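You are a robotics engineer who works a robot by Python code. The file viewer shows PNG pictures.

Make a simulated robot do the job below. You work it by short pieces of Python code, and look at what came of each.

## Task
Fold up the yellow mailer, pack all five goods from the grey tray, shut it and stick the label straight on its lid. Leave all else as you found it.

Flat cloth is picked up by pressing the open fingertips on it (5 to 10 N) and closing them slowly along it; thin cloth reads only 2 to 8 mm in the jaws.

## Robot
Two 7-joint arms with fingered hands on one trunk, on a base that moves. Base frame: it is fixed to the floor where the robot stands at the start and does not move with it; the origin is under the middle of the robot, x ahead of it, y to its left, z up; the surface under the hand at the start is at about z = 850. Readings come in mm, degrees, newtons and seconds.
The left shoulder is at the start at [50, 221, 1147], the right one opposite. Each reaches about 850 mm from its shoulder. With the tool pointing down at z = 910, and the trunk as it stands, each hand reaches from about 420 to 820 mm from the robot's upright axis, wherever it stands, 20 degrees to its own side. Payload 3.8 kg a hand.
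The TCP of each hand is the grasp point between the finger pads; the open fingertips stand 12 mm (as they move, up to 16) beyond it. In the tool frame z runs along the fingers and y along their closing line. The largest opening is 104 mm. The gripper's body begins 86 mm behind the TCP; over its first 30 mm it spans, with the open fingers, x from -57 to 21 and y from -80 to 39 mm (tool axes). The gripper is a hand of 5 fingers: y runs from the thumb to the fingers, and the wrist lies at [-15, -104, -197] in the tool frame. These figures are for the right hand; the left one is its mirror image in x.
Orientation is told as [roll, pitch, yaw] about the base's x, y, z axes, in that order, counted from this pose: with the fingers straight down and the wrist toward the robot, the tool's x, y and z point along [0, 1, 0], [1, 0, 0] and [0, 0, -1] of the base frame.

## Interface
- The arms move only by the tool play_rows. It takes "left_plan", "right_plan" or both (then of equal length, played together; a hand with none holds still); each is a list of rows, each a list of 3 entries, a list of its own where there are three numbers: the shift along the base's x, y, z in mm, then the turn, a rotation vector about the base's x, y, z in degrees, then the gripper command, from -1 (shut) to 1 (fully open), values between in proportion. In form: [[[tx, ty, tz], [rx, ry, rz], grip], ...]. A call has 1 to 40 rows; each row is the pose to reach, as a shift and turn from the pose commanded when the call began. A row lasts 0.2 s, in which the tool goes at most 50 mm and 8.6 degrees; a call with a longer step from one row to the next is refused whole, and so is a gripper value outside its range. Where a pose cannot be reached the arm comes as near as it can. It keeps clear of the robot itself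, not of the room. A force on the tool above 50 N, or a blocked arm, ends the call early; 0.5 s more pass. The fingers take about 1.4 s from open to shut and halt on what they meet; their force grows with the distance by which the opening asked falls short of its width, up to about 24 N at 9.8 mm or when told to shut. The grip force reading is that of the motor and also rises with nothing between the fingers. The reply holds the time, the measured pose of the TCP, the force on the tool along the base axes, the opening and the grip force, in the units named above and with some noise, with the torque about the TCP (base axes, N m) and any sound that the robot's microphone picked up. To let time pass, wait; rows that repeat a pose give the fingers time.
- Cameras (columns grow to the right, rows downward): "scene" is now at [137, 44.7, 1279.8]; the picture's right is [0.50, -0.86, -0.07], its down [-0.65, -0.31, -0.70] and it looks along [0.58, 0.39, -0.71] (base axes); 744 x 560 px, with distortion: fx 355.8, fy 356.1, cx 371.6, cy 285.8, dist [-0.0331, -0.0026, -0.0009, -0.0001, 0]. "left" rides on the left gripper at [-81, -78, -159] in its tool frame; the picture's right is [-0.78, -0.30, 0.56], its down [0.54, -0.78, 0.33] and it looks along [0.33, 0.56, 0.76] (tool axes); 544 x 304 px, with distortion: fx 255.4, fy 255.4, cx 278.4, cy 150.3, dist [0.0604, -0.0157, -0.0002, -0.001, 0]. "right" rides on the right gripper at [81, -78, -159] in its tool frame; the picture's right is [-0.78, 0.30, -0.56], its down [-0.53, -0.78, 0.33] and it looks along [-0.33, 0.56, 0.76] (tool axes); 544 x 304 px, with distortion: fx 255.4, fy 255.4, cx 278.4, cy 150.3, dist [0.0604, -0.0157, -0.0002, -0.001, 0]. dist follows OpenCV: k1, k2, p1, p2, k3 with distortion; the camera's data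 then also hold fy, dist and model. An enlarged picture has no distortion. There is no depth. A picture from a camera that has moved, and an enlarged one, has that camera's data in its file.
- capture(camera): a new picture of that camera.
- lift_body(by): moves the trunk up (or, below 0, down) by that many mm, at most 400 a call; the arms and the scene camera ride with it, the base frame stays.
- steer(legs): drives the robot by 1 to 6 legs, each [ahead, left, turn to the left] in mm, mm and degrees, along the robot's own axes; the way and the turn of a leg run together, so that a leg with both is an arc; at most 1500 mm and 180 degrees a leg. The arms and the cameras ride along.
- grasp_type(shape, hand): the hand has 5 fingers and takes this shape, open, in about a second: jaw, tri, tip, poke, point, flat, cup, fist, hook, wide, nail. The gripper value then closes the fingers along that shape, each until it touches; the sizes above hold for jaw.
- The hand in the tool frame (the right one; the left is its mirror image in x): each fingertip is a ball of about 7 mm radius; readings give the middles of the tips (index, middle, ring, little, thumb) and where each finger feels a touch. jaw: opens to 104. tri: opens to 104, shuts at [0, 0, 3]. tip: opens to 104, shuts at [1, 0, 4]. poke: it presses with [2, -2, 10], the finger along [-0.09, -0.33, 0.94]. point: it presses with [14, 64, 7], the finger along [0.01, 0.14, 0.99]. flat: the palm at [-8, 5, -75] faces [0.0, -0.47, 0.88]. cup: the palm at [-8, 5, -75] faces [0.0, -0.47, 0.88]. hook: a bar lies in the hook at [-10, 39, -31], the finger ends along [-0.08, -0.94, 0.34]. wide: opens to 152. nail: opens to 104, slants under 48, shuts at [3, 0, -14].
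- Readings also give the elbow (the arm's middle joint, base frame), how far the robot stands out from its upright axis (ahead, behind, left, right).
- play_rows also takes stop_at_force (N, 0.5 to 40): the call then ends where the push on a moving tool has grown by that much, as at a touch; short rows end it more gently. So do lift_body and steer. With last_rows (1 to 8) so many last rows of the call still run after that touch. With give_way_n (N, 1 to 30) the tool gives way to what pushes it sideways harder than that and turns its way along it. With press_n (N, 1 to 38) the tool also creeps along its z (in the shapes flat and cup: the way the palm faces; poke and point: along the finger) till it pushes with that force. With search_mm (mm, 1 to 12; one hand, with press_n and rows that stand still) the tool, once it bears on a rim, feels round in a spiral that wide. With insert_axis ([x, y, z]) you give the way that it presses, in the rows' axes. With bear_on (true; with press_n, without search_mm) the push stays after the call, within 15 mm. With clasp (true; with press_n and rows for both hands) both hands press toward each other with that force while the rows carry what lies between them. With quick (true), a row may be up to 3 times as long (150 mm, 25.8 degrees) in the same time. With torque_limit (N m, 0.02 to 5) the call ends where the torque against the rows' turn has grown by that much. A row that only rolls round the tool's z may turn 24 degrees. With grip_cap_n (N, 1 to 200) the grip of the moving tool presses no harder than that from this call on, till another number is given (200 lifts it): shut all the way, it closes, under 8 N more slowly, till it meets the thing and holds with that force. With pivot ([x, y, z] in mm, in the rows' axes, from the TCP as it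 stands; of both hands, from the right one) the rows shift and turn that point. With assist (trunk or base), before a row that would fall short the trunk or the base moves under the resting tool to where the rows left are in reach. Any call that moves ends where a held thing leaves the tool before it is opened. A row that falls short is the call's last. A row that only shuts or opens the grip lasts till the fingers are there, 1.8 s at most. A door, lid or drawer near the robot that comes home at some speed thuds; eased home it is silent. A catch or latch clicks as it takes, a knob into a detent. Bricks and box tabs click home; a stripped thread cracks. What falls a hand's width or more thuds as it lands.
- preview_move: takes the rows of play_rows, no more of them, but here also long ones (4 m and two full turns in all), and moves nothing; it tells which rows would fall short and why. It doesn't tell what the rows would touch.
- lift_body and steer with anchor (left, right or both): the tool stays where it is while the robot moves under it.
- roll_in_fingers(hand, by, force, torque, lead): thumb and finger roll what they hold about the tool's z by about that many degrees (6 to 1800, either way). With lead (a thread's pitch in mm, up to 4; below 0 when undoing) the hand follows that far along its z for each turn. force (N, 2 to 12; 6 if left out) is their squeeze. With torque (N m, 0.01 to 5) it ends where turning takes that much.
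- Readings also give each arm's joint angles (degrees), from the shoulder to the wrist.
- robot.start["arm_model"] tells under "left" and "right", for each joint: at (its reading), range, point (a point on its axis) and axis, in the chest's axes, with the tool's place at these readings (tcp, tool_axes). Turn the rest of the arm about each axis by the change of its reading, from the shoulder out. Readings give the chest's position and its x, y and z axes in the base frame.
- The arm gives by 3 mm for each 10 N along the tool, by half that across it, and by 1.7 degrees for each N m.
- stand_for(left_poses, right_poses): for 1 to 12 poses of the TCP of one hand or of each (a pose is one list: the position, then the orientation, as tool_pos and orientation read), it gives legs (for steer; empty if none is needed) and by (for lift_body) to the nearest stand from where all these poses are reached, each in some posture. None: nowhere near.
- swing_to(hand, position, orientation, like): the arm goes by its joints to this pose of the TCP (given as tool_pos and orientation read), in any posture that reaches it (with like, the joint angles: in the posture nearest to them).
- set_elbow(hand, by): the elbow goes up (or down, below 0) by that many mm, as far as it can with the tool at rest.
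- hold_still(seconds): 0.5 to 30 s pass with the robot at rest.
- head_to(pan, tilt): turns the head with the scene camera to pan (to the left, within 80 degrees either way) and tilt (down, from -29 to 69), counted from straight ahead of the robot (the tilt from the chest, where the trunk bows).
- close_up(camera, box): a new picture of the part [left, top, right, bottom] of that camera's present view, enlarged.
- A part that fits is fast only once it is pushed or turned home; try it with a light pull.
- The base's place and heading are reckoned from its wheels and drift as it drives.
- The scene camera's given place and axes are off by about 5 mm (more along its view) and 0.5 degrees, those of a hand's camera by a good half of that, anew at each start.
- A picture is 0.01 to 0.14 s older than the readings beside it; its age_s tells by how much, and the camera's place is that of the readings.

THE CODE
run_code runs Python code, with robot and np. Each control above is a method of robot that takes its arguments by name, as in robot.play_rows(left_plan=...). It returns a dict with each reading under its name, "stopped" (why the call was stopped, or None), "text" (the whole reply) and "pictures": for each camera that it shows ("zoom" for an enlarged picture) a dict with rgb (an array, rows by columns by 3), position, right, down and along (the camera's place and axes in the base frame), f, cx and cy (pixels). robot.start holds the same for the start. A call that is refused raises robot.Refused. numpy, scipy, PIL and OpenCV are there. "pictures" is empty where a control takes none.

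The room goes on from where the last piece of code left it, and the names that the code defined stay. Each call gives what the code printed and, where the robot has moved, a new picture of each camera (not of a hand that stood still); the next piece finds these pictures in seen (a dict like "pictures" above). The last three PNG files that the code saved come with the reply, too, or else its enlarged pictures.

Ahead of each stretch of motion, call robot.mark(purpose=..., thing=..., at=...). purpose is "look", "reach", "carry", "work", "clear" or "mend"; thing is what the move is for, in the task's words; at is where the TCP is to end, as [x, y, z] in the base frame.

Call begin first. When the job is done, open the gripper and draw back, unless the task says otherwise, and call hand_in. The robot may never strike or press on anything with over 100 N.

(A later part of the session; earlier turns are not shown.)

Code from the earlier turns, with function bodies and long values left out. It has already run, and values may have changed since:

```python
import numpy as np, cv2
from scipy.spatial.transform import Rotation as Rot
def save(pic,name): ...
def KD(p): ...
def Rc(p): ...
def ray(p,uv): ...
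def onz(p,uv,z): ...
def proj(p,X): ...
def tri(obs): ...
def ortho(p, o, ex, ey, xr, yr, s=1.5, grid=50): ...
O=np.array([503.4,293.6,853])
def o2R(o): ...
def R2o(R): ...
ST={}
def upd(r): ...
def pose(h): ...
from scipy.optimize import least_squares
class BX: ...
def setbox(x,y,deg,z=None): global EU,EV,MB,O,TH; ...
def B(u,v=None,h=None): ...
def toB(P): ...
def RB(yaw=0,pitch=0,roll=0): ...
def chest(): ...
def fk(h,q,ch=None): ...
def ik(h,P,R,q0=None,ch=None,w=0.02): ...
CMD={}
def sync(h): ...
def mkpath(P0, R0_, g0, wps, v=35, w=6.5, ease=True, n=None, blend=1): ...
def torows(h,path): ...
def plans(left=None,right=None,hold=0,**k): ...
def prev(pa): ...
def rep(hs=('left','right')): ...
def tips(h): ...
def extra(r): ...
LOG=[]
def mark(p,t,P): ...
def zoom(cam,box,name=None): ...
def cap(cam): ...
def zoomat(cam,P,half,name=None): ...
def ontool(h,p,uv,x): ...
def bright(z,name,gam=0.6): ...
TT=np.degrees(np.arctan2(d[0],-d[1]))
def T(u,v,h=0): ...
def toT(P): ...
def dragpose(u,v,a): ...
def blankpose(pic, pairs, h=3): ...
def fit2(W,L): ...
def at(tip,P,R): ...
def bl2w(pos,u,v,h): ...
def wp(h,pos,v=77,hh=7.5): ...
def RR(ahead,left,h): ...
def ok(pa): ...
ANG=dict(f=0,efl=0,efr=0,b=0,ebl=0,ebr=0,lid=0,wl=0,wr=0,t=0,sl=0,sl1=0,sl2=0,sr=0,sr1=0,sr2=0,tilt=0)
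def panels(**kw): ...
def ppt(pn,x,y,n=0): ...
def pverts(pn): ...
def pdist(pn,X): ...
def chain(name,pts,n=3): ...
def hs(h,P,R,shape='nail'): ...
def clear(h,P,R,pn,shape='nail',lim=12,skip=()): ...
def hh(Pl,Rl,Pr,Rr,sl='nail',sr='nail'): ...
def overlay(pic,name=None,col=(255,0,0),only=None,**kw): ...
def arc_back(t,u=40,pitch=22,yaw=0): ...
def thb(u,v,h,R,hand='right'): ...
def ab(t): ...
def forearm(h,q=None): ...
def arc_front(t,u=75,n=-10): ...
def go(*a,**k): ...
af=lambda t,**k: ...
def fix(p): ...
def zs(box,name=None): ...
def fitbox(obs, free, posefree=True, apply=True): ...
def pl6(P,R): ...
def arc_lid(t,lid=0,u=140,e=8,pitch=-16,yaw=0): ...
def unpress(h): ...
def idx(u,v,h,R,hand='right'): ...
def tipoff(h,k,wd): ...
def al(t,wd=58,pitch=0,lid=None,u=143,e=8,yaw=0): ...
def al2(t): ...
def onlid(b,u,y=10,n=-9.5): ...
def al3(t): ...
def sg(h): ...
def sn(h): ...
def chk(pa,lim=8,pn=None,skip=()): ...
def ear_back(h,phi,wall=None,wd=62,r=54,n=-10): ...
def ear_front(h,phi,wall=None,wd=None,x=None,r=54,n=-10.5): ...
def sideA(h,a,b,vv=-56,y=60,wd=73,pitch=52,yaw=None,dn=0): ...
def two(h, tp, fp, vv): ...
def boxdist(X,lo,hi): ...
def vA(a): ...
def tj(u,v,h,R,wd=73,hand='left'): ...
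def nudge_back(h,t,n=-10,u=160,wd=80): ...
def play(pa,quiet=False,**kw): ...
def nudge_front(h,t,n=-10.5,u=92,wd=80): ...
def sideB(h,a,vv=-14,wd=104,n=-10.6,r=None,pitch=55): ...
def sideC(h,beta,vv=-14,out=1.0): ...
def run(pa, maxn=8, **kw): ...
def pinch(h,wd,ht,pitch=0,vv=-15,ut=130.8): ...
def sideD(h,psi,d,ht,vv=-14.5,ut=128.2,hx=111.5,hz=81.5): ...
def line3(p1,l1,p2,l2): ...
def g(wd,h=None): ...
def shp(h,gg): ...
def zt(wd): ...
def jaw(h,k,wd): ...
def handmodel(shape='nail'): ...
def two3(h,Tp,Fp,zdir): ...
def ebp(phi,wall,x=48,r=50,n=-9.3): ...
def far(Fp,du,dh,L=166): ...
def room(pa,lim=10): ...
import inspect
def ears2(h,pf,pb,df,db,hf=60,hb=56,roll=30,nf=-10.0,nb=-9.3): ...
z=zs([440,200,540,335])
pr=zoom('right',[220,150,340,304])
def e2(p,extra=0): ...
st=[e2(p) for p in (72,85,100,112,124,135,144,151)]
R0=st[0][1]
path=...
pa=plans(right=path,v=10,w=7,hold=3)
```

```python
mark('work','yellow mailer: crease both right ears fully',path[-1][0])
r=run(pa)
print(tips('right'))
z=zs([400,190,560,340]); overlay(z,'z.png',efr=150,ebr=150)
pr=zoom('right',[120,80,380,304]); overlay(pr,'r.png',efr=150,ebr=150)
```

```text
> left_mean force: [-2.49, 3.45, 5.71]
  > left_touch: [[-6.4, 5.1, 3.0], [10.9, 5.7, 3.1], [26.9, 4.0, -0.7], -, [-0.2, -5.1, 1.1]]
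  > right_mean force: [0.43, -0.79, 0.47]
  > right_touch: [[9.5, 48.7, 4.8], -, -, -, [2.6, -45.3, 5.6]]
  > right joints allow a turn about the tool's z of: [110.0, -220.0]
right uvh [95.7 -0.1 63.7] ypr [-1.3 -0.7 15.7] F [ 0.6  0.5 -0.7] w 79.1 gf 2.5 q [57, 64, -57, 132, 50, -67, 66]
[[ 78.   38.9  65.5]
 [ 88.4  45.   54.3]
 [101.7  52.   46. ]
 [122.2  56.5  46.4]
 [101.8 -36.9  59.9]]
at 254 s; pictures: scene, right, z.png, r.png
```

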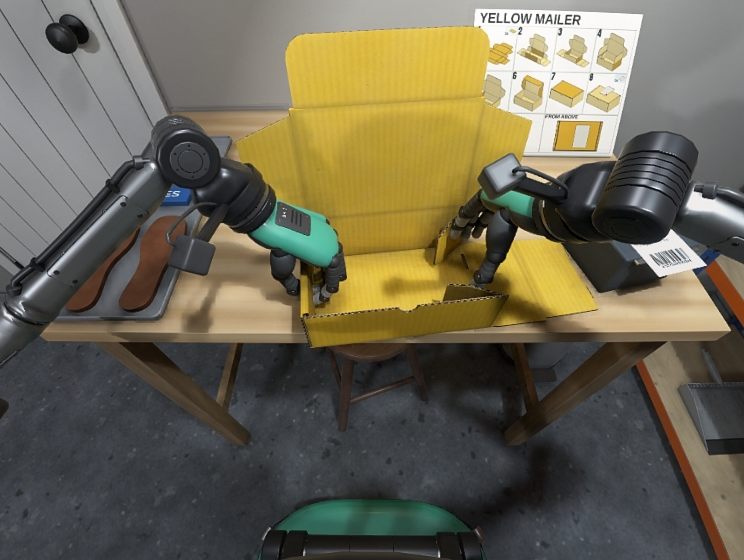

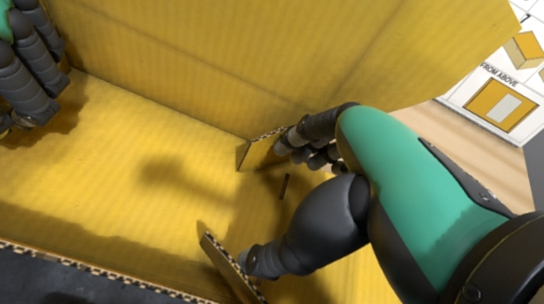

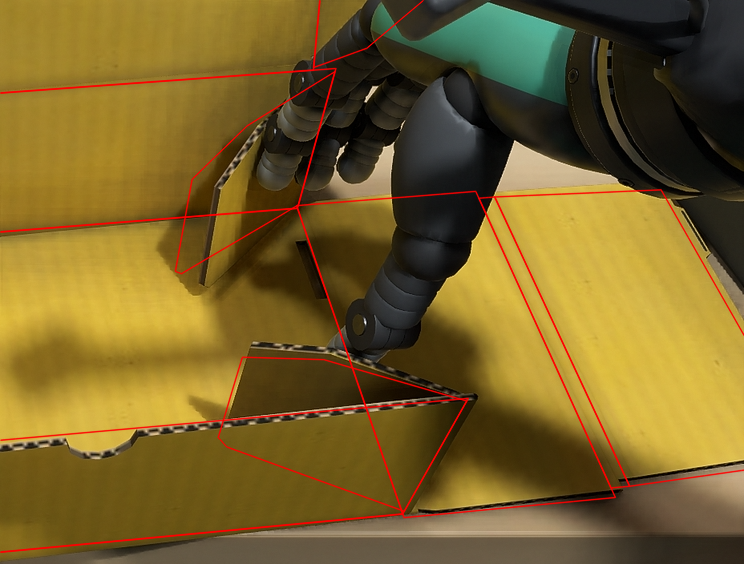

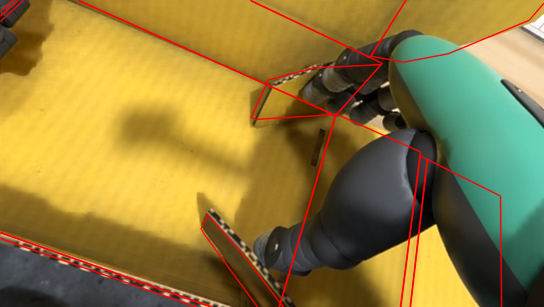

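```python
P,R=CMD['right']
pa=plans(right=[(P+MB@np.array([-3,2.5,0]),R,g(104))],v=2,w=7,hold=2)
r=run(pa); print(tips('right'))
z=zs([400,190,560,340]); overlay(z,'z.png',efr=150,ebr=150)
```

```text
> left_mean force: [-2.56, 3.9, 6.68]
  > left_touch: [[-6.5, 4.7, 3.2], [10.7, 4.6, 3.3], [27.2, 3.6, 0.2], -, [-0.9, -3.7, 0.6]]
  > right_mean force: [0.87, -0.45, 0.29]
  > right_touch: [[10.5, 60.0, 10.0], [-8.0, 72.4, -10.1], -, -, [4.4, -70.1, 6.2]]
  > right joints allow a turn about the tool's z of: [110.0, -220.0]
right uvh [91.3  3.2 63.5] ypr [-1.3 -0.7 15.7] F [ 1.  -0.5  0.5] w 94.3 gf 0.0 q [57, 63, -57, 131, 50, -67, 66]
[[ 71.   53.4  67. ]
 [ 81.1  62.2  54.7]
 [ 94.7  67.3  45.9]
 [119.1  70.2  48.2]
 [106.8 -56.6  61.5]]
at 256 s; pictures: scene, right, z.png
```

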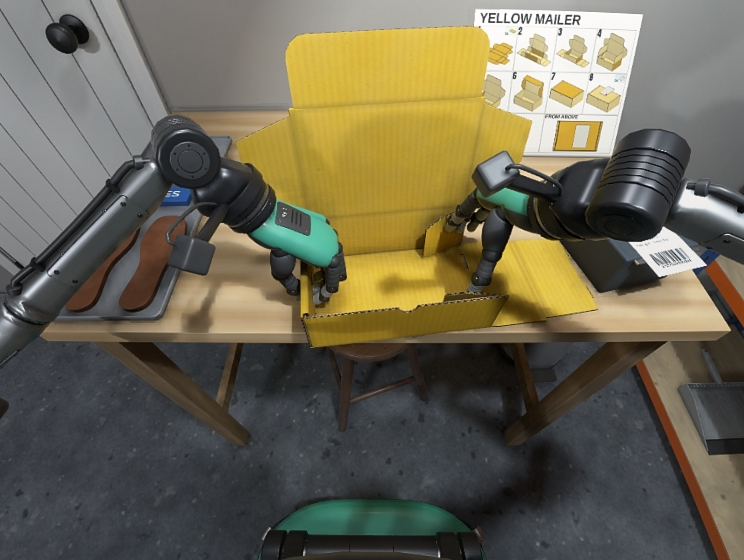

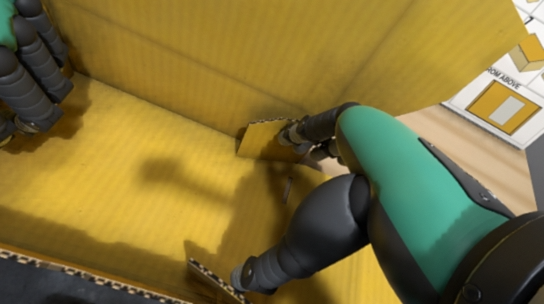

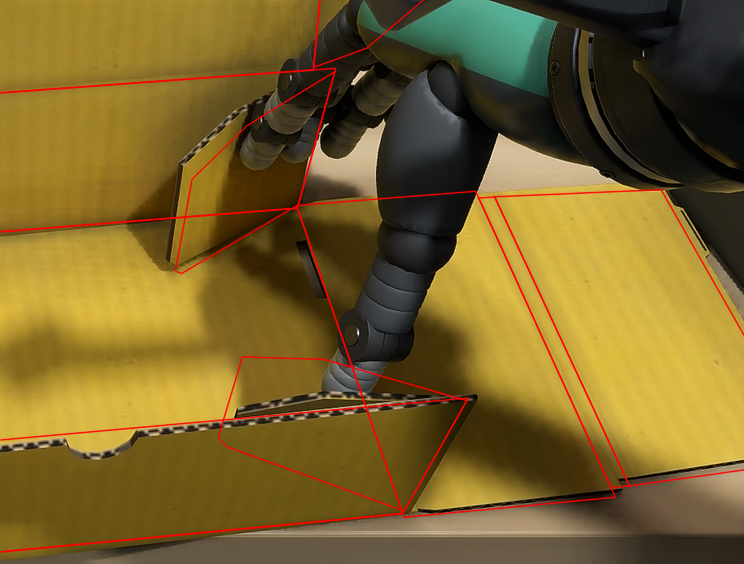

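```python
print(ST['right_fingertips'],ST['right_orientation'],(MB.T@pose('right')[1]).round(2))
print(tips('right').round(1))
for a in (0,30,60,85):
    w=sideA('right',a,0); print(a,toB(w[0]).round(1),toB(w[0]+w[1]@jaw('right','t',73)).round(1),len(w))
for a in (50,70,88):
    w=sideB('right',a); print(a,toB(w[0]).round(1),toB(w[0]+w[1]@jaw('right','t',104)).round(1),toB(w[0]+w[1]@jaw('right','i',104)).round(1))
for b in (-85,-45,0,30):
    w=sideC('right',b); print(b,toB(w[0]).round(1),round((w[2]+1)*52),toB(w[0]+w[1]@jaw('right','t',(w[2]+1)*52)).round(1),toB(w[0]+w[1]@jaw('right','i',(w[2]+1)*52)).round(1))
pn=panels(); 
for k in ('sr','sr1','sr2'): print(k,pn[k])
print(len(LOG)); 
```

```text
[[6.1, 53.8, 3.5], [-11.2, 59.4, 3.8], [-27.7, 60.5, -0.1], [-43.3, 57.2, -19.0], [0.1, -61.8, 0.3]] [15.7, 0.7, 20.2] [[-0.7 -0.3 -0.7]
 [-0.2  1.  -0.2]
 [ 0.7  0.  -0.7]]
[[ 71.   53.4  67. ]
 [ 81.1  62.2  54.7]
 [ 94.7  67.3  45.9]
 [119.1  70.2  48.2]
 [106.8 -56.6  61.5]]
0 [236.1 -58.6  12.7] [264.2 -56.  -21.6] 4
30 [223.2 -60.6  98.4] [251.1 -56.   64.2] 4
60 [173.1 -63.5 157.6] [200.4 -56.  123.4] 4
85 [115.  -65.4 180.8] [141.6 -56.  146.5] 4
50 [128.5 -29.5  84.5] [161.5 -14.   37.1] [ 95.2 -52.7 128.3]
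70 [113.7 -29.5  96.1] [146.8 -14.   48.6] [ 80.4 -52.7 139.9]
88 [ 98.  -29.5 101.5] [131.1 -14.   54.1] [ 64.8 -52.7 145.3]
-85 [114.3 -17.4  31.7] 17 [130.5 -14.   32. ] [101.2 -28.5  29.5]
-45 [100.3 -21.6  48.5] 47 [130.5 -14.   44. ] [ 72.7 -36.8  50.4]
0 [ 95.7 -24.5  73.6] 68 [130.5 -14.   53. ] [ 62.4 -42.6  90.9]
30 [101.6 -25.7  89.1] 77 [130.5 -14.   55. ] [ 72.8 -45.1 119.5]
sr ((array([118.7,   0. ,   2.5]), array([0., 1., 0.]), array([1., 0., 0.]), array([0., 0., 1.])), [(-76, 0), (76, 0), (76, 78.5), (-76, 78.5)])
sr1 ((array([197.2,   0. ,   2.5]), array([0., 1., 0.]), array([1., 0., 0.]), array([0., 0., 1.])), [(-72, 0), (72, 0), (72, 7), (-72, 7)])
sr2 ((array([204.2,   0. ,   2.5]), array([0., 1., 0.]), array([1., 0., 0.]), array([0., 0., 1.])), [(-72, 0), (72, 0), (68.5, 72.5), (-68.5, 72.5)])
82
at 256 s; pictures: none, as the robot has not moved
```

```python
R0=np.array([[0,1,0],[1,0,0],[0,0,-1.]]).T
import types
def names(c):
    s=set(c.co_names)
    for k in c.co_consts:
        if isinstance(k,types.CodeType): s|=names(k)
    return s
used={}
for n,f in list(globals().items()):
    if isinstance(f,types.FunctionType) and f.__globals__ is globals():
        for k in names(f.__code__):
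            if k in globals() and not isinstance(globals()[k],(types.FunctionType,types.ModuleType)): used.setdefault(k,[]).append(n)
print({k:v[:4] for k,v in used.items()})
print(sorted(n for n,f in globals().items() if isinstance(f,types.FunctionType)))
print((MB.T@pose('right')[1]).round(2).tolist(), (MB.T@CMD['right'][1]).round(2).tolist())
print(tips('right').round(1))
for h in('left','right'):
    from scipy.spatial.transform import Rotation as Rot_
    print(h,toB(CMD[h][0]).round(1),np.degrees(Rot_.from_matrix(CMD[h][1]@pose(h)[1].T).as_rotvec()).round(1))
for a in (0,30,60,85):
    w=sideA('right',a,0); print(a,toB(w[0]).round(1),toB(w[0]+w[1]@jaw('right','t',73)).round(1),(MB.T@w[1]).round(2).tolist())
for a in (50,70,88):
    w=sideB('right',a); print(a,toB(w[0]).round(1),toB(w[0]+w[1]@jaw('right','t',104)).round(1),toB(w[0]+w[1]@jaw('right','i',104)).round(1))
for b in (-85,-45,0,30):
    w=sideC('right',b); print(b,toB(w[0]).round(1),round((w[2]+1)*52),toB(w[0]+w[1]@jaw('right','t',(w[2]+1)*52)).round(1),toB(w[0]+w[1]@jaw('right','i',(w[2]+1)*52)).round(1))
```

```text
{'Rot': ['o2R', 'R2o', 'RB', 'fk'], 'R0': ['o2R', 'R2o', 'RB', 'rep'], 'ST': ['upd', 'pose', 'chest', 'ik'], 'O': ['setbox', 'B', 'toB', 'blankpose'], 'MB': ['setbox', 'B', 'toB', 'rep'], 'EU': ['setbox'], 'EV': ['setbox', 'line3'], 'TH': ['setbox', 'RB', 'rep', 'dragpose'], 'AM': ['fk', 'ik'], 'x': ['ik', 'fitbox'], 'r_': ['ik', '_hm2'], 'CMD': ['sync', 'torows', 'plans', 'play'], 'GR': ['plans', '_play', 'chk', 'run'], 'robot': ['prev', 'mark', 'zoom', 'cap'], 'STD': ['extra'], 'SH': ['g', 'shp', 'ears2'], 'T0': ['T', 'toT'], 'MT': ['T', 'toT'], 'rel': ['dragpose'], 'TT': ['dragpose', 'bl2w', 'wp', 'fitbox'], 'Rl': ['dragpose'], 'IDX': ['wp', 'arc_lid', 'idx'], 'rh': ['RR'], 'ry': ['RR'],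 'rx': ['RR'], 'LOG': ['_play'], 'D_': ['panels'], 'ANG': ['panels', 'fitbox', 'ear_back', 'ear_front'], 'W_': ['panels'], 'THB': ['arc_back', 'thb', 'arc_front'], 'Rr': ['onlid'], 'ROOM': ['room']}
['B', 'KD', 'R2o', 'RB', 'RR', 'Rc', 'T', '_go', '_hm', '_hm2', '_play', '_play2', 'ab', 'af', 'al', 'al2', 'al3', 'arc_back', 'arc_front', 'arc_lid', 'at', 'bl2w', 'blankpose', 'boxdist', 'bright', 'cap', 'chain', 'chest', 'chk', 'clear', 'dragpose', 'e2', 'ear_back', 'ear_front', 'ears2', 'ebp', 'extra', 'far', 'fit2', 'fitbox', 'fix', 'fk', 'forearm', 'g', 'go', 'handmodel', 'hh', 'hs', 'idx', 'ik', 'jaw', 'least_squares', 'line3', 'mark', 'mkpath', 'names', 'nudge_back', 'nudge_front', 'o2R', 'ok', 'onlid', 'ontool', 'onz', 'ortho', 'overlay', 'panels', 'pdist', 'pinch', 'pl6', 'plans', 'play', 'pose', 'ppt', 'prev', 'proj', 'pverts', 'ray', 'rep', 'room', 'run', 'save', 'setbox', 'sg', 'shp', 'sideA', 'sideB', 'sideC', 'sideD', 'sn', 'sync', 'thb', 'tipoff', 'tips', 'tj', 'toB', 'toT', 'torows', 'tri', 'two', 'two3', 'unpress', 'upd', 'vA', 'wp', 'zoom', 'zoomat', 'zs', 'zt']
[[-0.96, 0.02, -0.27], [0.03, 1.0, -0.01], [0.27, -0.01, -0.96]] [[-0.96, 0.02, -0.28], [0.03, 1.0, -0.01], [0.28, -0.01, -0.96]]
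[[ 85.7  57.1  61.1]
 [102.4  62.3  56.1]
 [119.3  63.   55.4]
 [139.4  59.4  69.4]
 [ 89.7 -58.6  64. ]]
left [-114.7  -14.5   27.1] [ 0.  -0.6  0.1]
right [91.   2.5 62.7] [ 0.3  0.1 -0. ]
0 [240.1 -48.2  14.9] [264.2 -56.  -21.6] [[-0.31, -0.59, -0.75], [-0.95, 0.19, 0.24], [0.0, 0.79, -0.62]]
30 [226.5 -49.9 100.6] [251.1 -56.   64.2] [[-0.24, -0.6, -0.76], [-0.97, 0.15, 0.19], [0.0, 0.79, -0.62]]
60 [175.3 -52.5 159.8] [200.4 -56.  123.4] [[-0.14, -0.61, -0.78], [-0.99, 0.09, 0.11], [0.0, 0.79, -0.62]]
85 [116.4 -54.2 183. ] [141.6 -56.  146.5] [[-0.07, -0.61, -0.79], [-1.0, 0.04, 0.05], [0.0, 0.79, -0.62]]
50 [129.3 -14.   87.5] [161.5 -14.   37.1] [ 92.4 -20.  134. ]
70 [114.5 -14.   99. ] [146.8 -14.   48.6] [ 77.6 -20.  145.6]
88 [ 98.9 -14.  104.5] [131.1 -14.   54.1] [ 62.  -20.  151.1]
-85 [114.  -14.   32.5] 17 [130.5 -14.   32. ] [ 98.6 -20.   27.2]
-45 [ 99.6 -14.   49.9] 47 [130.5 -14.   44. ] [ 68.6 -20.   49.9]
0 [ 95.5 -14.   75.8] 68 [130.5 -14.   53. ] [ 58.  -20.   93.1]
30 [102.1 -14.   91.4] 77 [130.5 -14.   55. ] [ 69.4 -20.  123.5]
at 256 s; pictures: none, as the robot has not moved
```

```python
ANG.update(efr=88,ebr=84,lid=-12,f=89,b=89)
setbox(35.5,71,6.4)
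Rr0=CMD['right'][1]
out=[(B(104,0,63),Rr0,g(78),9),(B(124,-1,64),RB(0,-1,22),g(60),12),(B(150,-2,70),RB(4,0,26),g(60),15)]
pa1=plans(right=out,v=10,w=7)
Oo,Mo=O.copy(),MB.copy()
Pl0,Rl0=CMD['left']
setbox(-10,48,-3.0)
Pl1=O+MB@Mo.T@(Pl0-Oo); Rl1=MB@Mo.T@Rl0
A0=sideA('right',0,0)
trav=[(Oo+Mo@np.array([185,-40,105.]),RB(35,15,20),g(68),22),(A0[0]+MB@np.array([0,-50,50.]),A0[1],g(73),25)]
setbox(35.5,71,6.4)
paR=plans(right=out+trav,v=20,w=8)['right']
n1=len(pa1['right']); N=len(paR); print(n1,N)
up=np.array([0,0,3.])
paL=[(Pl0+up*min(1,(i+1)/n1),Rl0,g(1)) for i in range(n1)]
from scipy.spatial.transform import Slerp
sl_=Slerp([0,1],Rot.from_matrix([Rl0,Rl1]))
m=N-n1
for i in range(m):
    s=(i+1)/m; s1=0.5-0.5*np.cos(np.pi*min(1,s*1.15)); s2=0.5-0.5*np.cos(np.pi*s)
    paL.append((Pl0+(Pl1-Pl0)*s1+up,sl_(s2).as_matrix(),g(1)))
pa={'left':paL,'right':paR}
print(ok(pa)); room(pa); chk({'right':paR[n1:]})
print(toT(Pl1),toT(paR[-1][0]))
```

```text
51 60
PREVIEW right hand would fall short: row 8, 9, 10, 11, 12, 13, 14, 15, 16, 17, 18, 19, 20, 21, 22, 23, 24, 25, 26, 27, 28, 29, 30, 31, 32, 33, 34, 35, 36, 37, 38, 39, 40 (row 8: joint 4 at its end (1 is at the shoulder); short by 5.0 mm and 0.0 degrees; the last pose is in reach with the trunk moved by 200.0 mm; with assist the robot looks for a place from which the rows are in reach)
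left fingertips at the last pose, as now bent (base frame): [[319.0, 315.0, 874.0], [336.0, 321.0, 875.0], [351.0, 328.0, 878.0], [366.0, 330.0, 889.0], [318.0, 334.0, 879.0]]
right fingertips at the last pose, as now bent (base frame): [[151.0, 16.0, 913.0], [155.0, 1.0, 906.0], [162.0, -15.0, 905.0], [166.0, -34.0, 919.0], [45.0, -28.0, 913.0]]
False
room {}
9 rows; near: {} hands (442, 'fin', 'itip', 0)
[-9.8 17.3 27.1] [ 301.3 -516.5   64.9]
at 259 s; pictures: scene
```

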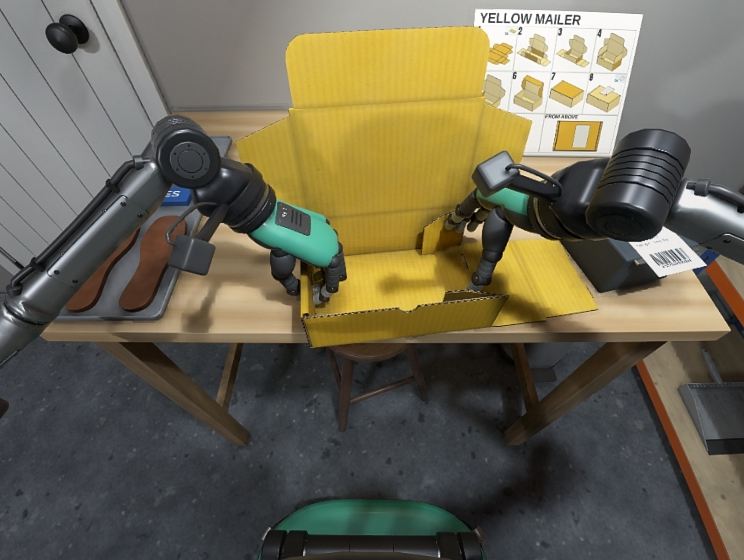

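```python
def setT(u,v,deg):
    P_=T(u,v,0); setbox(P_[0],P_[1],TT+deg)
setT(35.5,71,6.4); print(toT(B(0,0,0)),TH,TT,toB(pose('left')[0]),toB(pose('right')[0]))
Rr0=CMD['right'][1]
out=[(B(103,0,63),Rr0,g(78),9),(B(123,-1,64),RB(0,-1,22),g(60),12),(B(149,-2,70),RB(4,0,26),g(60),15)]
pa1=plans(right=out,v=10,w=7)
Oo,Mo=O.copy(),MB.copy()
Pl0,Rl0=CMD['left']
setT(-10,48,-3.0)
Pl1=O+MB@Mo.T@(Pl0-Oo); Rl1=MB@Mo.T@Rl0
A0=sideA('right',0,0)
trav=[(Oo+Mo@np.array([190,-35,105.]),RB(45,15,20),g(68),22),(A0[0]+MB@np.array([0,-50,50.]),A0[1],g(73),25)]
setT(35.5,71,6.4)
paR=plans(right=out+trav,v=20,w=8)['right']
n1=len(pa1['right']); N=len(paR); print(n1,N)
up=np.array([0,0,3.])
paL=[(Pl0+up*min(1,(i+1)/n1),Rl0,g(1)) for i in range(n1)]
sl_=Slerp([0,1],Rot.from_matrix([Rl0,Rl1]))
m=N-n1
for i in range(m):
    s=(i+1)/m; s1=0.5-0.5*np.cos(np.pi*min(1,s*1.15)); s2=0.5-0.5*np.cos(np.pi*s)
    paL.append((Pl0+(Pl1-Pl0)*s1+up,sl_(s2).as_matrix(),g(1)))
pa={'left':paL,'right':paR}
print(ok(pa)); room(pa); chk({'right':paR[n1:]})
print(toT(Pl1),toT(paR[-1][0]))
```

```text
[35.5 71.   0. ] 21.485800840960906 15.085800840960903 [-116.8  -13.2   27.4] [89.8  3.4 63.5]
7 17
True
room {}
10 rows; near: {} hands (202, 'fin', 'itip', 0)
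[-126.8   39.7   27.1] [224.7 -62.6  64.9]
at 261 s; pictures: scene
```

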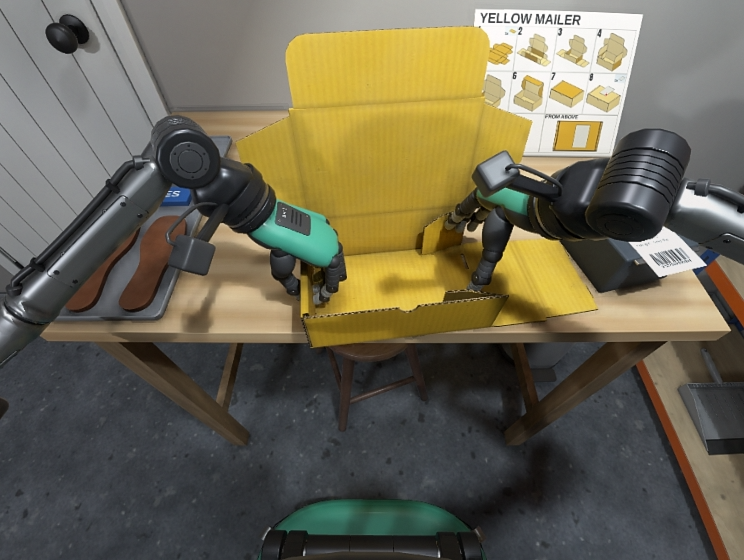

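```python
mark('carry','yellow mailer: slide it so the right side panel overhangs the edge',Pl1)
r=run(pa)
setT(-10,48,-3.0); rep()
z=zs([230,30,600,400]); overlay(z,'z.png')
```

```text
> left_touch: [[-6.9, 5.9, 3.7], [10.4, 5.7, 2.9], [26.9, 5.3, 0.4], -, [-0.7, -3.1, 0.7]]
  > left joints allow a turn about the tool's z of: [160.0, -90.0]
  > right joints allow a turn about the tool's z of: [120.0, -210.0]
  > stopped in row 6 (right hand): the held thing left the tool; the commanded pose is now the measured one
STOPPED stopped in row 6 (right hand): the held thing left the tool; the commanded pose is now the measured one
  > left_touch: [[-5.7, 7.3, 4.0], [11.4, 6.0, 3.6], [26.0, 1.7, 0.1], -, [-0.3, -2.8, 0.9]]
  > left joints allow a turn about the tool's z of: [150.0, -110.0]
  > right joints allow a turn about the tool's z of: [50.0, -110.0]
left uvh [-163.3  -13.5   30.4] ypr [-99.3  -6.6   0.1] F [ 0.1  0.1 -0.8] w 7.9 gf 23.6 q [41, 45, -34, 116, 81, -90, -43]
right uvh [ 173.2 -155.5   65.1] ypr [62.5 52.2  0. ] F [-1.4  0.5  0.7] w 72.8 gf 0.1 q [119, 120, -143, 125, 164, -56, -114]
left uvh [-114.7  -14.6   30.4] ypr [-89.9  -6.6   0.1] F [ 0.1  0.1 -0.8] w 7.9 gf 23.6 q [41, 45, -34, 116, 81, -90, -43]
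right uvh [240.5 -99.8  65.1] ypr [71.9 52.2  0. ] F [-1.5  0.2  0.7] w 72.8 gf 0.1 q [119, 120, -143, 125, 164, -56, -114]
at 267 s; pictures: scene, right, left, z.png
```

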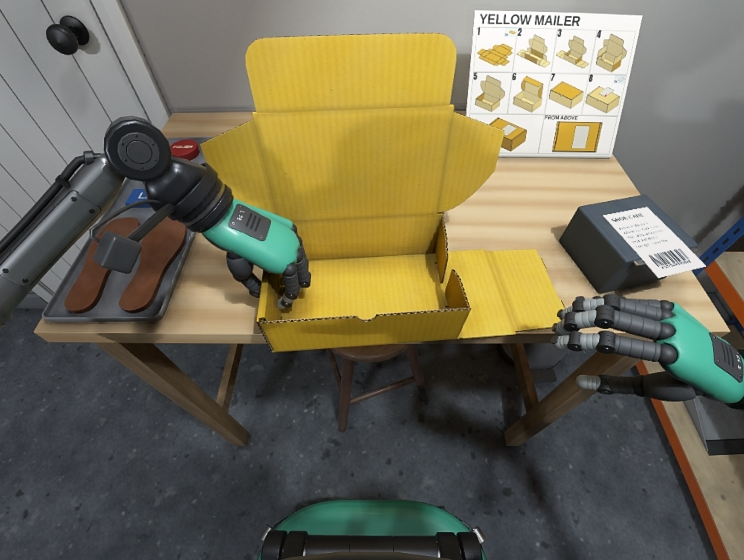

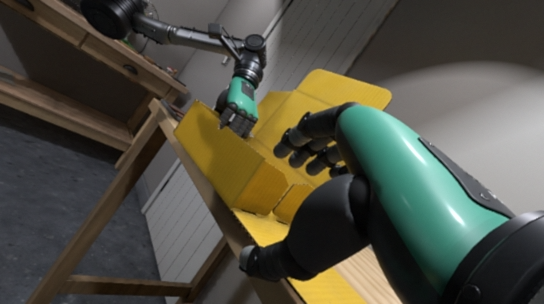

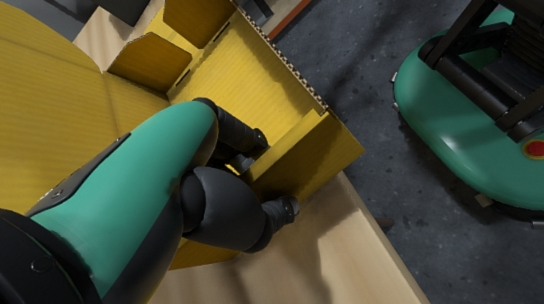

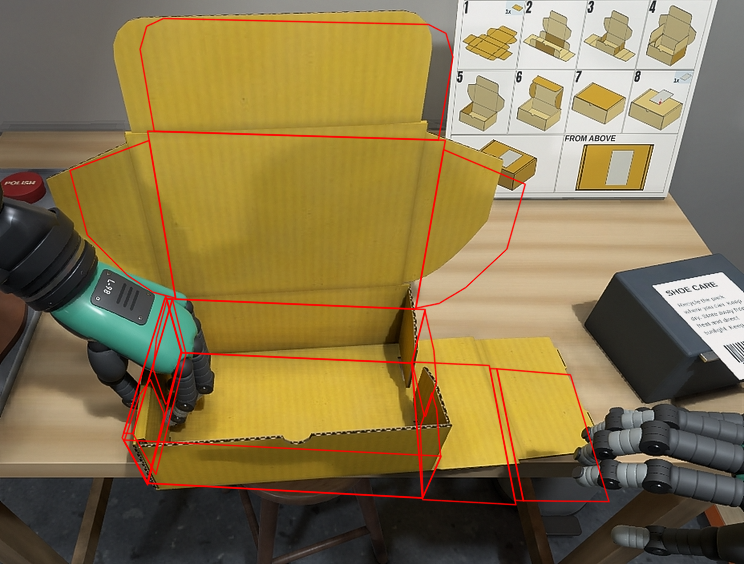

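```python
z=zs([240,200,580,380]); bright(z,'z0.png')
ZZ=z
z=zs([240,250,340,360]); bright(z,'z1.png')
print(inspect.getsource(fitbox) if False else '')
import dis
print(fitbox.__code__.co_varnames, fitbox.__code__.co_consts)
```

```text
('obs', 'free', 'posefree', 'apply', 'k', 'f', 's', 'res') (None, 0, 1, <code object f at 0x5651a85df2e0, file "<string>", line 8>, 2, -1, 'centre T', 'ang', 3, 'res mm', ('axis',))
at 267 s; pictures: z0.png, z1.png
```

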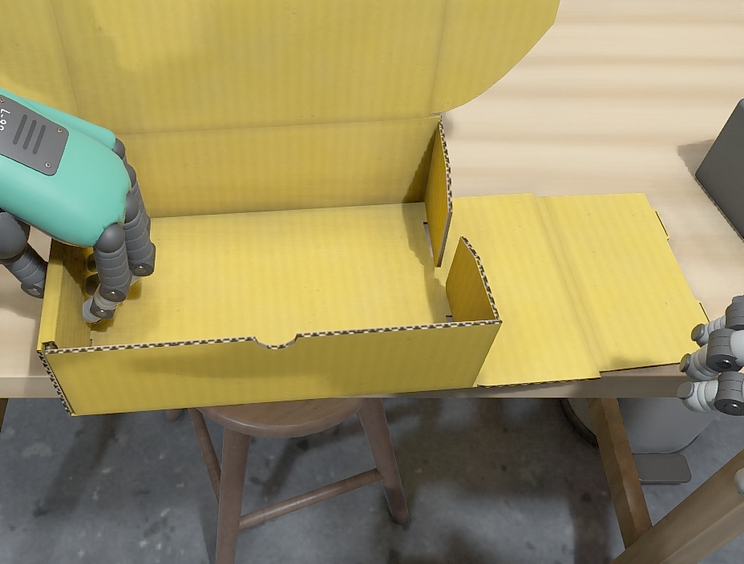

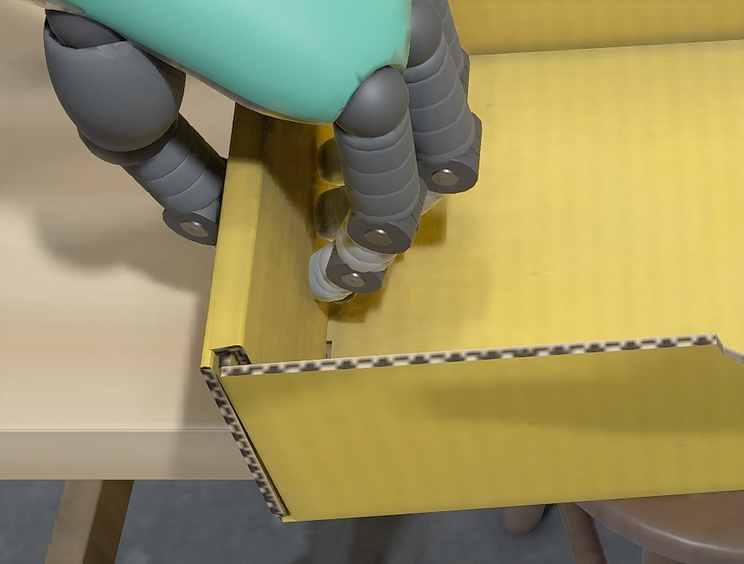

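```python
def fitpose(obs,apply=True,dz=False):
    c=toT(B(0,0,0)); x0=[c[0],c[1],TH-TT]
    def f(p):
        setT(*p[:3]); o=[]
        for pic,uv,X in obs:
            Xw=B(*X); d=np.linalg.norm(Xw-np.array(pic['position']))
            o+=list((np.ravel(proj(pic,Xw))[:2]-np.array(uv))*d/pic['f'])
        return o
    s=least_squares(f,x0); setT(*(s.x if apply else x0)); print('pose',s.x.round(2),'res mm',np.round(s.fun,1).tolist()); return s.x
fitpose([(ZZ,(46,351),(-118.7,-76,77.5)),(ZZ,(501,322),(119.5,-76,77.5)),(ZZ,(72,415),(-119,-76.5,0)),(ZZ,(600,377),(197.2,-76,1)),(ZZ,(533,194),(197.2,76,2.5)),(ZZ,(644,193),(276.7,68.5,2.5))])
ANG.update(efr=85,ebr=84,lid=-8)
z=zs([200,30,600,380]); overlay(z,'z.png'); rep(); print(tips('left'))
print(toT(B(264,-74.5,0)))
```

```text
pose [-8.6 59.8  4.7] res mm [-1.0, -0.8, 0.1, -1.2, 3.0, 1.1, -1.3, 1.5, -0.1, -0.9, -0.5, 1.1]
left uvh [-118.   -10.7   30.4] ypr [-97.6  -6.6   0.1] F [ 0.1  0.1 -0.8] w 7.9 gf 23.6 q [41, 45, -34, 116, 81, -90, -43]
right uvh [ 222.6 -142.7   65.1] ypr [64.2 52.2  0. ] F [-1.4  0.4  0.7] w 72.8 gf 0.1 q [119, 120, -143, 125, 164, -56, -114]
[[-108.6  -18.1   25.2]
 [-106.5   -0.5   27.6]
 [-105.7   15.1   30.2]
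 [-103.4   29.9   40.8]
 [-126.9  -10.5   29.4]]
[260.6   7.2   0. ]
at 267 s; pictures: z.png
```

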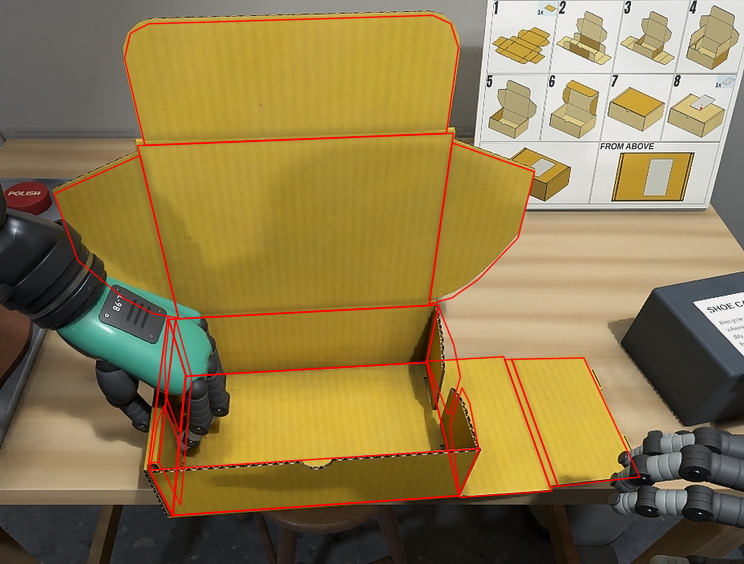

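```python
ANG.update(efr=86,ebr=88,lid=-8)
RL=RB(-90,0,0)
for ro in (-12,12):
    Rq=RB(-90,0,ro); print(ro,(MB.T@Rq).round(2).tolist())
Pc,Rc_=CMD['left']
Rp=RB(-90,0,12) if (MB.T@RB(-90,0,12))[1,2]<0 else RB(-90,0,-12)
pathL=[(Pc+[0,0,-2.5],Rc_,g(12),3),(B(-117,-11,30),RB(-92,-4,0),g(36),3),(B(-117,-11,100),RB(-90,0,0),g(36),22),(B(-60,-20,108),RL,g(20),30),(B(40,-35,70),Rp,g(4),30),(B(58,-52,36),Rp,g(4),20)]
pa=plans(left=pathL,v=20,w=8); print(len(pa['left']),ok(pa)); chk(pa,lim=8)
print(clear('left',B(58,-61,34),Rp,panels(),shape=4,lim=12))
H=(B(-28,0,13),RB(-90,2,0),g(4))
print('hold',clear('left',H[0],H[1],panels(sr=90,sr1=45,sr2=45),shape=4,lim=25))
for nm,w in [('A',sideA('right',88,80)),('A2',sideA('right',88,100)),('B',sideB('right',88)),('C30',sideC('right',30)),('C0',sideC('right',0)),('C-25',sideC('right',-25)),('C-45',sideC('right',-45))]:
    print(nm,toB(w[0]).round(),hh(H[0],H[1],w[0],w[1],4,(w[2]+1)*52))
```

```text
-12 [[-0.0, 1.0, 0.0], [0.98, 0.0, -0.21], [-0.21, 0.0, -0.98]]
12 [[-0.0, 1.0, -0.0], [0.98, 0.0, 0.21], [0.21, 0.0, -0.98]]
15 True
15 rows; near: {('l', 'ttip', 'efl'): (3.5, 0), ('l', 'thb', 'efl'): (3.3, 0), ('l', 'itip', 'efl'): (0.9, 0), ('l', 'fin', 'efl'): (6.0, 0), ('l', 'itip', 'ebl'): (4.5, 0), ('l', 'ttip', 'sl'): (3.5, 0), ('l', 'thb', 'sl'): (3.3, 0), ('l', 'itip', 'sl'): (0.9, 0), ('l', 'fin', 'sl'): (6.0, 0), ('l', 'itip', 'sl2'): (-6.1, 0), ('l', 'fin', 'sl2'): (-1.0, 0)} hands (109, 'fin', 'itip', 14)
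{('ttip', 'f'): 6.0, ('thb', 'f'): 8.5, ('itip', 'f'): 0.4, ('fin', 'f'): 2.7, ('fin', 'efr'): 11.8}
hold {('ttip', 'base'): 0.2, ('thb', 'base'): 20.0, ('itip', 'base'): -0.2, ('fin', 'base'): 17.0, ('itip', 'b'): 25.0, ('fin', 'b'): 22.7, ('palm', 'lid'): 23.7, ('fin', 'lid'): 23.1, ('fin', 'sr2'): 23.8}
A [ 35. -54. 145.] (54, 'palm', 'itip')
A2 [ 30. -54. 124.] (35, 'palm', 'itip')
B [ 99. -14. 105.] (62, 'fin', 'itip')
C30 [102. -14.  91.] (54, 'fin', 'itip')
C0 [ 96. -14.  76.] (37, 'fin', 'itip')
C-25 [ 96. -14.  61.] (35, 'fin', 'itip')
C-45 [100. -14.  50.] (38, 'fin', 'fin')
at 267 s; pictures: scene
```

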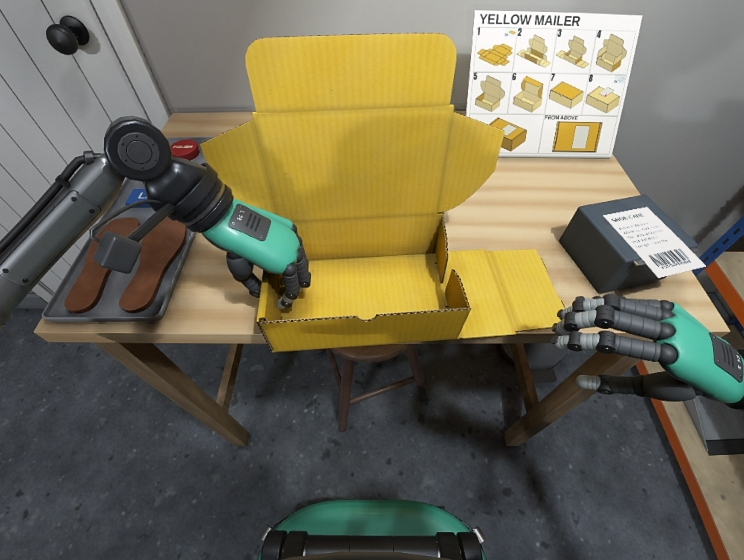

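```python
pathL2=pathL+[(B(58,-60,35),Rp,g(4),8),(B(56,-90,35),Rp,g(4),6)]
pa=plans(left=pathL2,v=20,w=8); print(len(pa['left']),ok(pa))
mark('work','yellow mailer: draw it toward the edge by its front wall',pathL2[-1][0])
r=run(pa)
ZZ=zs([240,220,580,420]); bright(ZZ,'z0.png')
```

```text
21 True
  > left_touch: [[-13.6, 8.9, 4.9], -, -, -, -]
  > left joints allow a turn about the tool's z of: [170.0, -80.0]
left uvh [ 58.  -90.3  36.1] ypr [-90.2  -0.  -11.9] F [-0.6  0.7 -0.2] w 4.2 gf 0.0 q [46, 24, -50, 115, 72, -85, -14]
at 272 s; pictures: scene, left, z0.png
```

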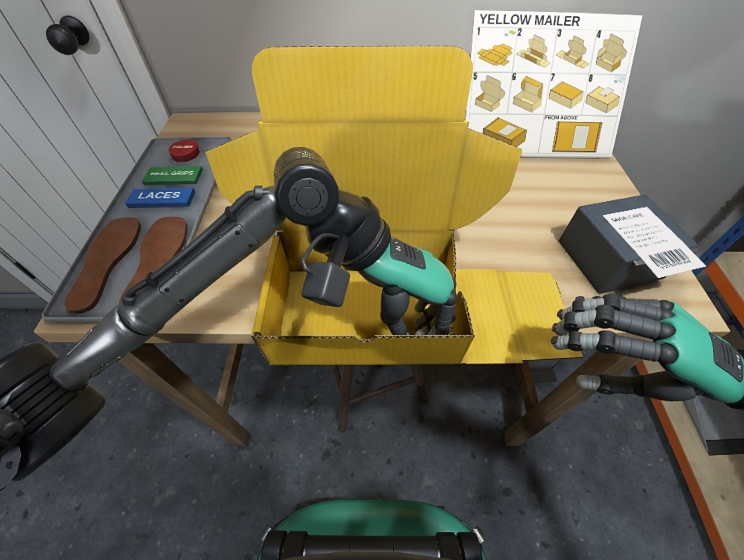

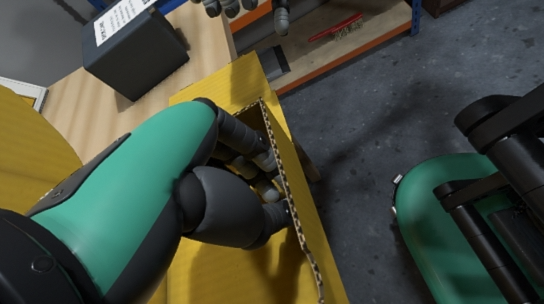

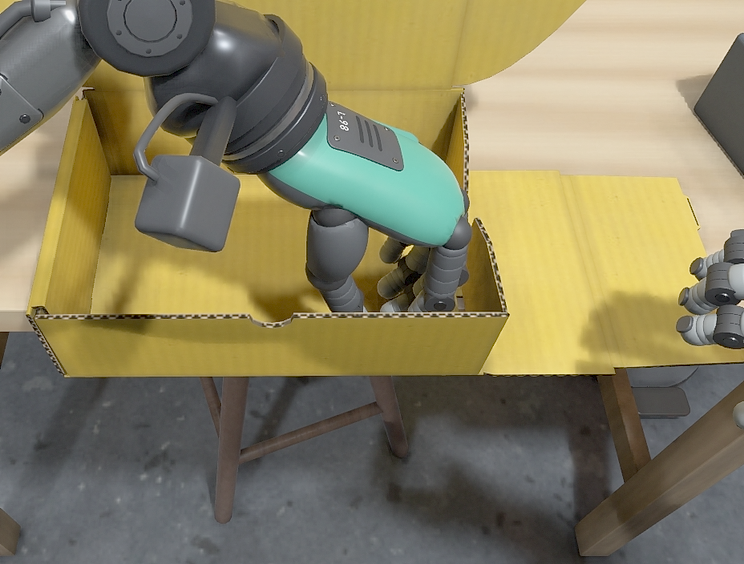

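```python
fitpose([(ZZ,(32,316),(-118.7,-76,77.5)),(ZZ,(507,315),(119.5,-76,77.5)),(ZZ,(67,377),(-119,-76.5,0)),(ZZ,(614,375),(197.2,-76,1)),(ZZ,(559,171),(197.2,76,2.5)),(ZZ,(678,178),(276.7,68.5,2.5))])
z=zs([200,30,600,400]); overlay(z,'z.png'); rep()
print(toT(B(264,-74.5,0)),toB(T(255,3,0)),toB(T(-30,3,0)))
for a,b in [(0,0),(5,2),(10,6),(20,15),(35,28),(50,42),(65,56),(80,72),(88,80),(88,100)]:
    w=sideA('right',a,b); tp=toB(w[0]+w[1]@jaw('right','t',73)); pn=w[3]['sr2']
    d=tp-pn[0]; print(a,b,toB(w[0]).round(),tp.round(1),'along',round(d@pn[2],1),'n',round(d@pn[3],1),{k:v for k,v in clear('right',w[0],w[1],w[3],shape=73,lim=8).items()})
```

```text
pose [-4.3 33.3  0.3] res mm [1.2, -1.2, 1.3, -0.6, 1.2, 0.6, -1.1, 1.1, -0.5, 0.2, -1.9, 1.3]
left uvh [ 60.5 -59.1  36.1] ypr [-85.8  -0.  -11.9] F [-0.6  0.7 -0.2] w 4.2 gf 0.0 q [46, 24, -50, 115, 72, -85, -14]
right uvh [228.8 -98.9  65.1] ypr [68.5 52.1  0.2] F [0.9 0.1 0.1] w 72.8 gf 0.1 q [119, 120, -143, 125, 164, -56, -114]
[260.2 -39.7   0. ] [259.1 -31.8   0. ] [-25.9 -30.1   0. ]
Traceback (most recent call last):
  File "code133", line 6, in <module>
    d=tp-pn[0]; print(a,b,toB(w[0]).round(),tp.round(1),'along',round(d@pn[2],1),'n',round(d@pn[3],1),{k:v for k,v in clear('right',w[0],w[1],w[3],shape=73,lim=8).items()})
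                                                                        ~~^^^
IndexError: tuple index out of range
at 272 s; pictures: z.png
```

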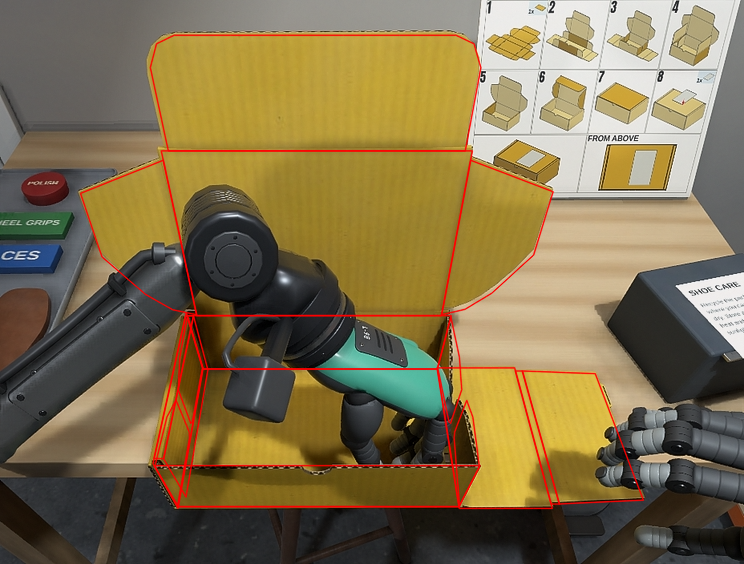

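```python
for a,b in [(0,0),(5,2),(10,6),(20,15),(35,28),(50,42),(65,56),(80,72),(88,80),(88,100)]:
    w=sideA('right',a,b); tp=toB(w[0]+w[1]@jaw('right','t',73)); pn=w[3]['sr2'][0]
    d=tp-pn[0]; print(a,b,toB(w[0]).round(),tp.round(1),'along',round(d@pn[2],1),'n',round(d@pn[3],1),{k:v for k,v in clear('right',w[0],w[1],w[3],shape=73,lim=8).items()})
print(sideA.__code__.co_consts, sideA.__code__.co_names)
w=sideA('right',0,0)
nm,X,rr=hs('right',w[0],w[1],73)
for n_,x_,r2 in zip(nm,X,rr):
    if n_ in('ttip','thb'): print(n_,x_.round(1),r2)
```

```text
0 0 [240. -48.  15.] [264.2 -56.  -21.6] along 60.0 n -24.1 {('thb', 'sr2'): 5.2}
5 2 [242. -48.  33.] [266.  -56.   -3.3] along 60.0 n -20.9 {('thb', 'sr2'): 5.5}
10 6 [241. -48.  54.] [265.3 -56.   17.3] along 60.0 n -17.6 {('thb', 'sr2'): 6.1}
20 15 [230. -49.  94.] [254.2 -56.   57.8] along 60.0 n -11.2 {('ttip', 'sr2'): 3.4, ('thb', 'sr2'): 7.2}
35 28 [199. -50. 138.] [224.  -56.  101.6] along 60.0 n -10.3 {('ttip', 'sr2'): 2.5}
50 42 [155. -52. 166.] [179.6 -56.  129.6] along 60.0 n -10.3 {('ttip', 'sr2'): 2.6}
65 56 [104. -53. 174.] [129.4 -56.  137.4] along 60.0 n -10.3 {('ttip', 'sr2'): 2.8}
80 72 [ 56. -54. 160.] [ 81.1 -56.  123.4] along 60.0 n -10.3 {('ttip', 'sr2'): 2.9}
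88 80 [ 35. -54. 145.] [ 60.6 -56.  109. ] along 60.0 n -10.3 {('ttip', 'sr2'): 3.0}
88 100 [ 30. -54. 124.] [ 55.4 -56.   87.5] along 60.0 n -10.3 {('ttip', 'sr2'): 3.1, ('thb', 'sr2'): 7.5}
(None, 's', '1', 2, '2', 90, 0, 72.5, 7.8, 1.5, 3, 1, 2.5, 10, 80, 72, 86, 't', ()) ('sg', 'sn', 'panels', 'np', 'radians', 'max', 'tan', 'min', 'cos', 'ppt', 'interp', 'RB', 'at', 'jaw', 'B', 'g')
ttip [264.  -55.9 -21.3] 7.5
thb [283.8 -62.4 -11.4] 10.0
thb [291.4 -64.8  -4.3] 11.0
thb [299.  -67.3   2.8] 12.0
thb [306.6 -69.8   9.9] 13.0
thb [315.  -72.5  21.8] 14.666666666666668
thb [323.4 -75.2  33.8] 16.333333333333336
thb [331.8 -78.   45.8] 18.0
at 272 s; pictures: none, as the robot has not moved
```

```python
H=(B(-28,-2,13),RB(-90,2,0),g(4))
A0=sideA('right',0,0,y=62)
pathL=[(B(40,-45,34),RB(-88,0,-8),g(4),15),(B(-28,-2,24),H[1],g(4),25),(B(-28,-2,14),H[1],g(4),6),(B(-28,-2,5),H[1],g(4),3)]
pathR=[(A0[0]+MB@np.array([0,-48,0.]),A0[1],g(73),14),(A0[0],A0[1],g(73),12)]
pa=plans(left=pathL,right=pathR,v=20,w=8,hold=1); print(len(pa['left']),ok(pa)); chk(pa); room(pa)
mark('reach','yellow mailer: hold the base, thumb under the right side panel',A0[0])
r=run(pa)
print(tips('left'),tips('right'))
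z=zs([240,200,640,420]); overlay(z,'z.png')
```

```text
PREVIEW right hand would fall short: row 3, 4, 5, 6, 7, 8, 9, 10, 11, 12 (row 3: joint 3, 5 at its end (1 is at the shoulder); short by 7.0 mm and 0.0 degrees; another posture of the arm reaches the last pose; with assist the robot looks for a place from which the rows are in reach)
left fingertips at the last pose, as now bent (base frame): [[318.0, 266.0, 851.0], [335.0, 271.0, 851.0], [351.0, 275.0, 855.0], [366.0, 277.0, 867.0], [319.0, 286.0, 852.0]]
right fingertips at the last pose, as now bent (base frame): [[343.0, 36.0, 897.0], [360.0, 36.0, 897.0], [377.0, 32.0, 901.0], [391.0, 21.0, 909.0], [347.0, -18.0, 830.0]]
12 False
12 rows; near: {('l', 'itip', 'f'): (6.2, 0), ('l', 'ttip', 'base'): (-7.2, 10), ('l', 'itip', 'base'): (-6.8, 9), ('r', 'thb', 'sr2'): (5.4, 9)} hands (97, 'fin', 'itip', 0)
room {('l', 'table'): (-5.7, 'itip', 10)}
  > right hand out of reach, approached as far as the arm can: row 3 (row 3: joint 3, 5 at its end (1 is at the shoulder); short by 7.0 mm and 0.0 degrees)
  > left joints allow a turn about the tool's z of: [170.0, -90.0]
  > right joints allow a turn about the tool's z of: [60.0, -100.0]
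!!! SHORT
left uvh [ 25.  -37.8  33.5] ypr [-88.3   0.2  -6.2] F [-0.1  1.   0.3] w 4.1 gf 0.0 q [46, 29, -47, 116, 73, -84, -22]
right uvh [233.  -97.8  47.6] ypr [69.7 51.7 -0. ] F [-0.2 -0.1 -0.1] w 72.8 gf 0.0 q [121, 118, -146, 122, 164, -57, -117]
[[ 33.8 -43.6  29.9]
 [ 33.6 -26.7  29.1]
 [ 33.8 -10.1  30.7]
 [ 35.7   6.3  40.4]
 [ 15.1 -38.1  30.4]] [[ 203.3  -92.4   79. ]
 [ 208.8  -77.4   79.5]
 [ 217.2  -62.3   81.6]
 [ 231.4  -52.6   90.1]
 [ 256.4 -106.3   11. ]]
at 273 s; pictures: scene, right, left, z.png
```

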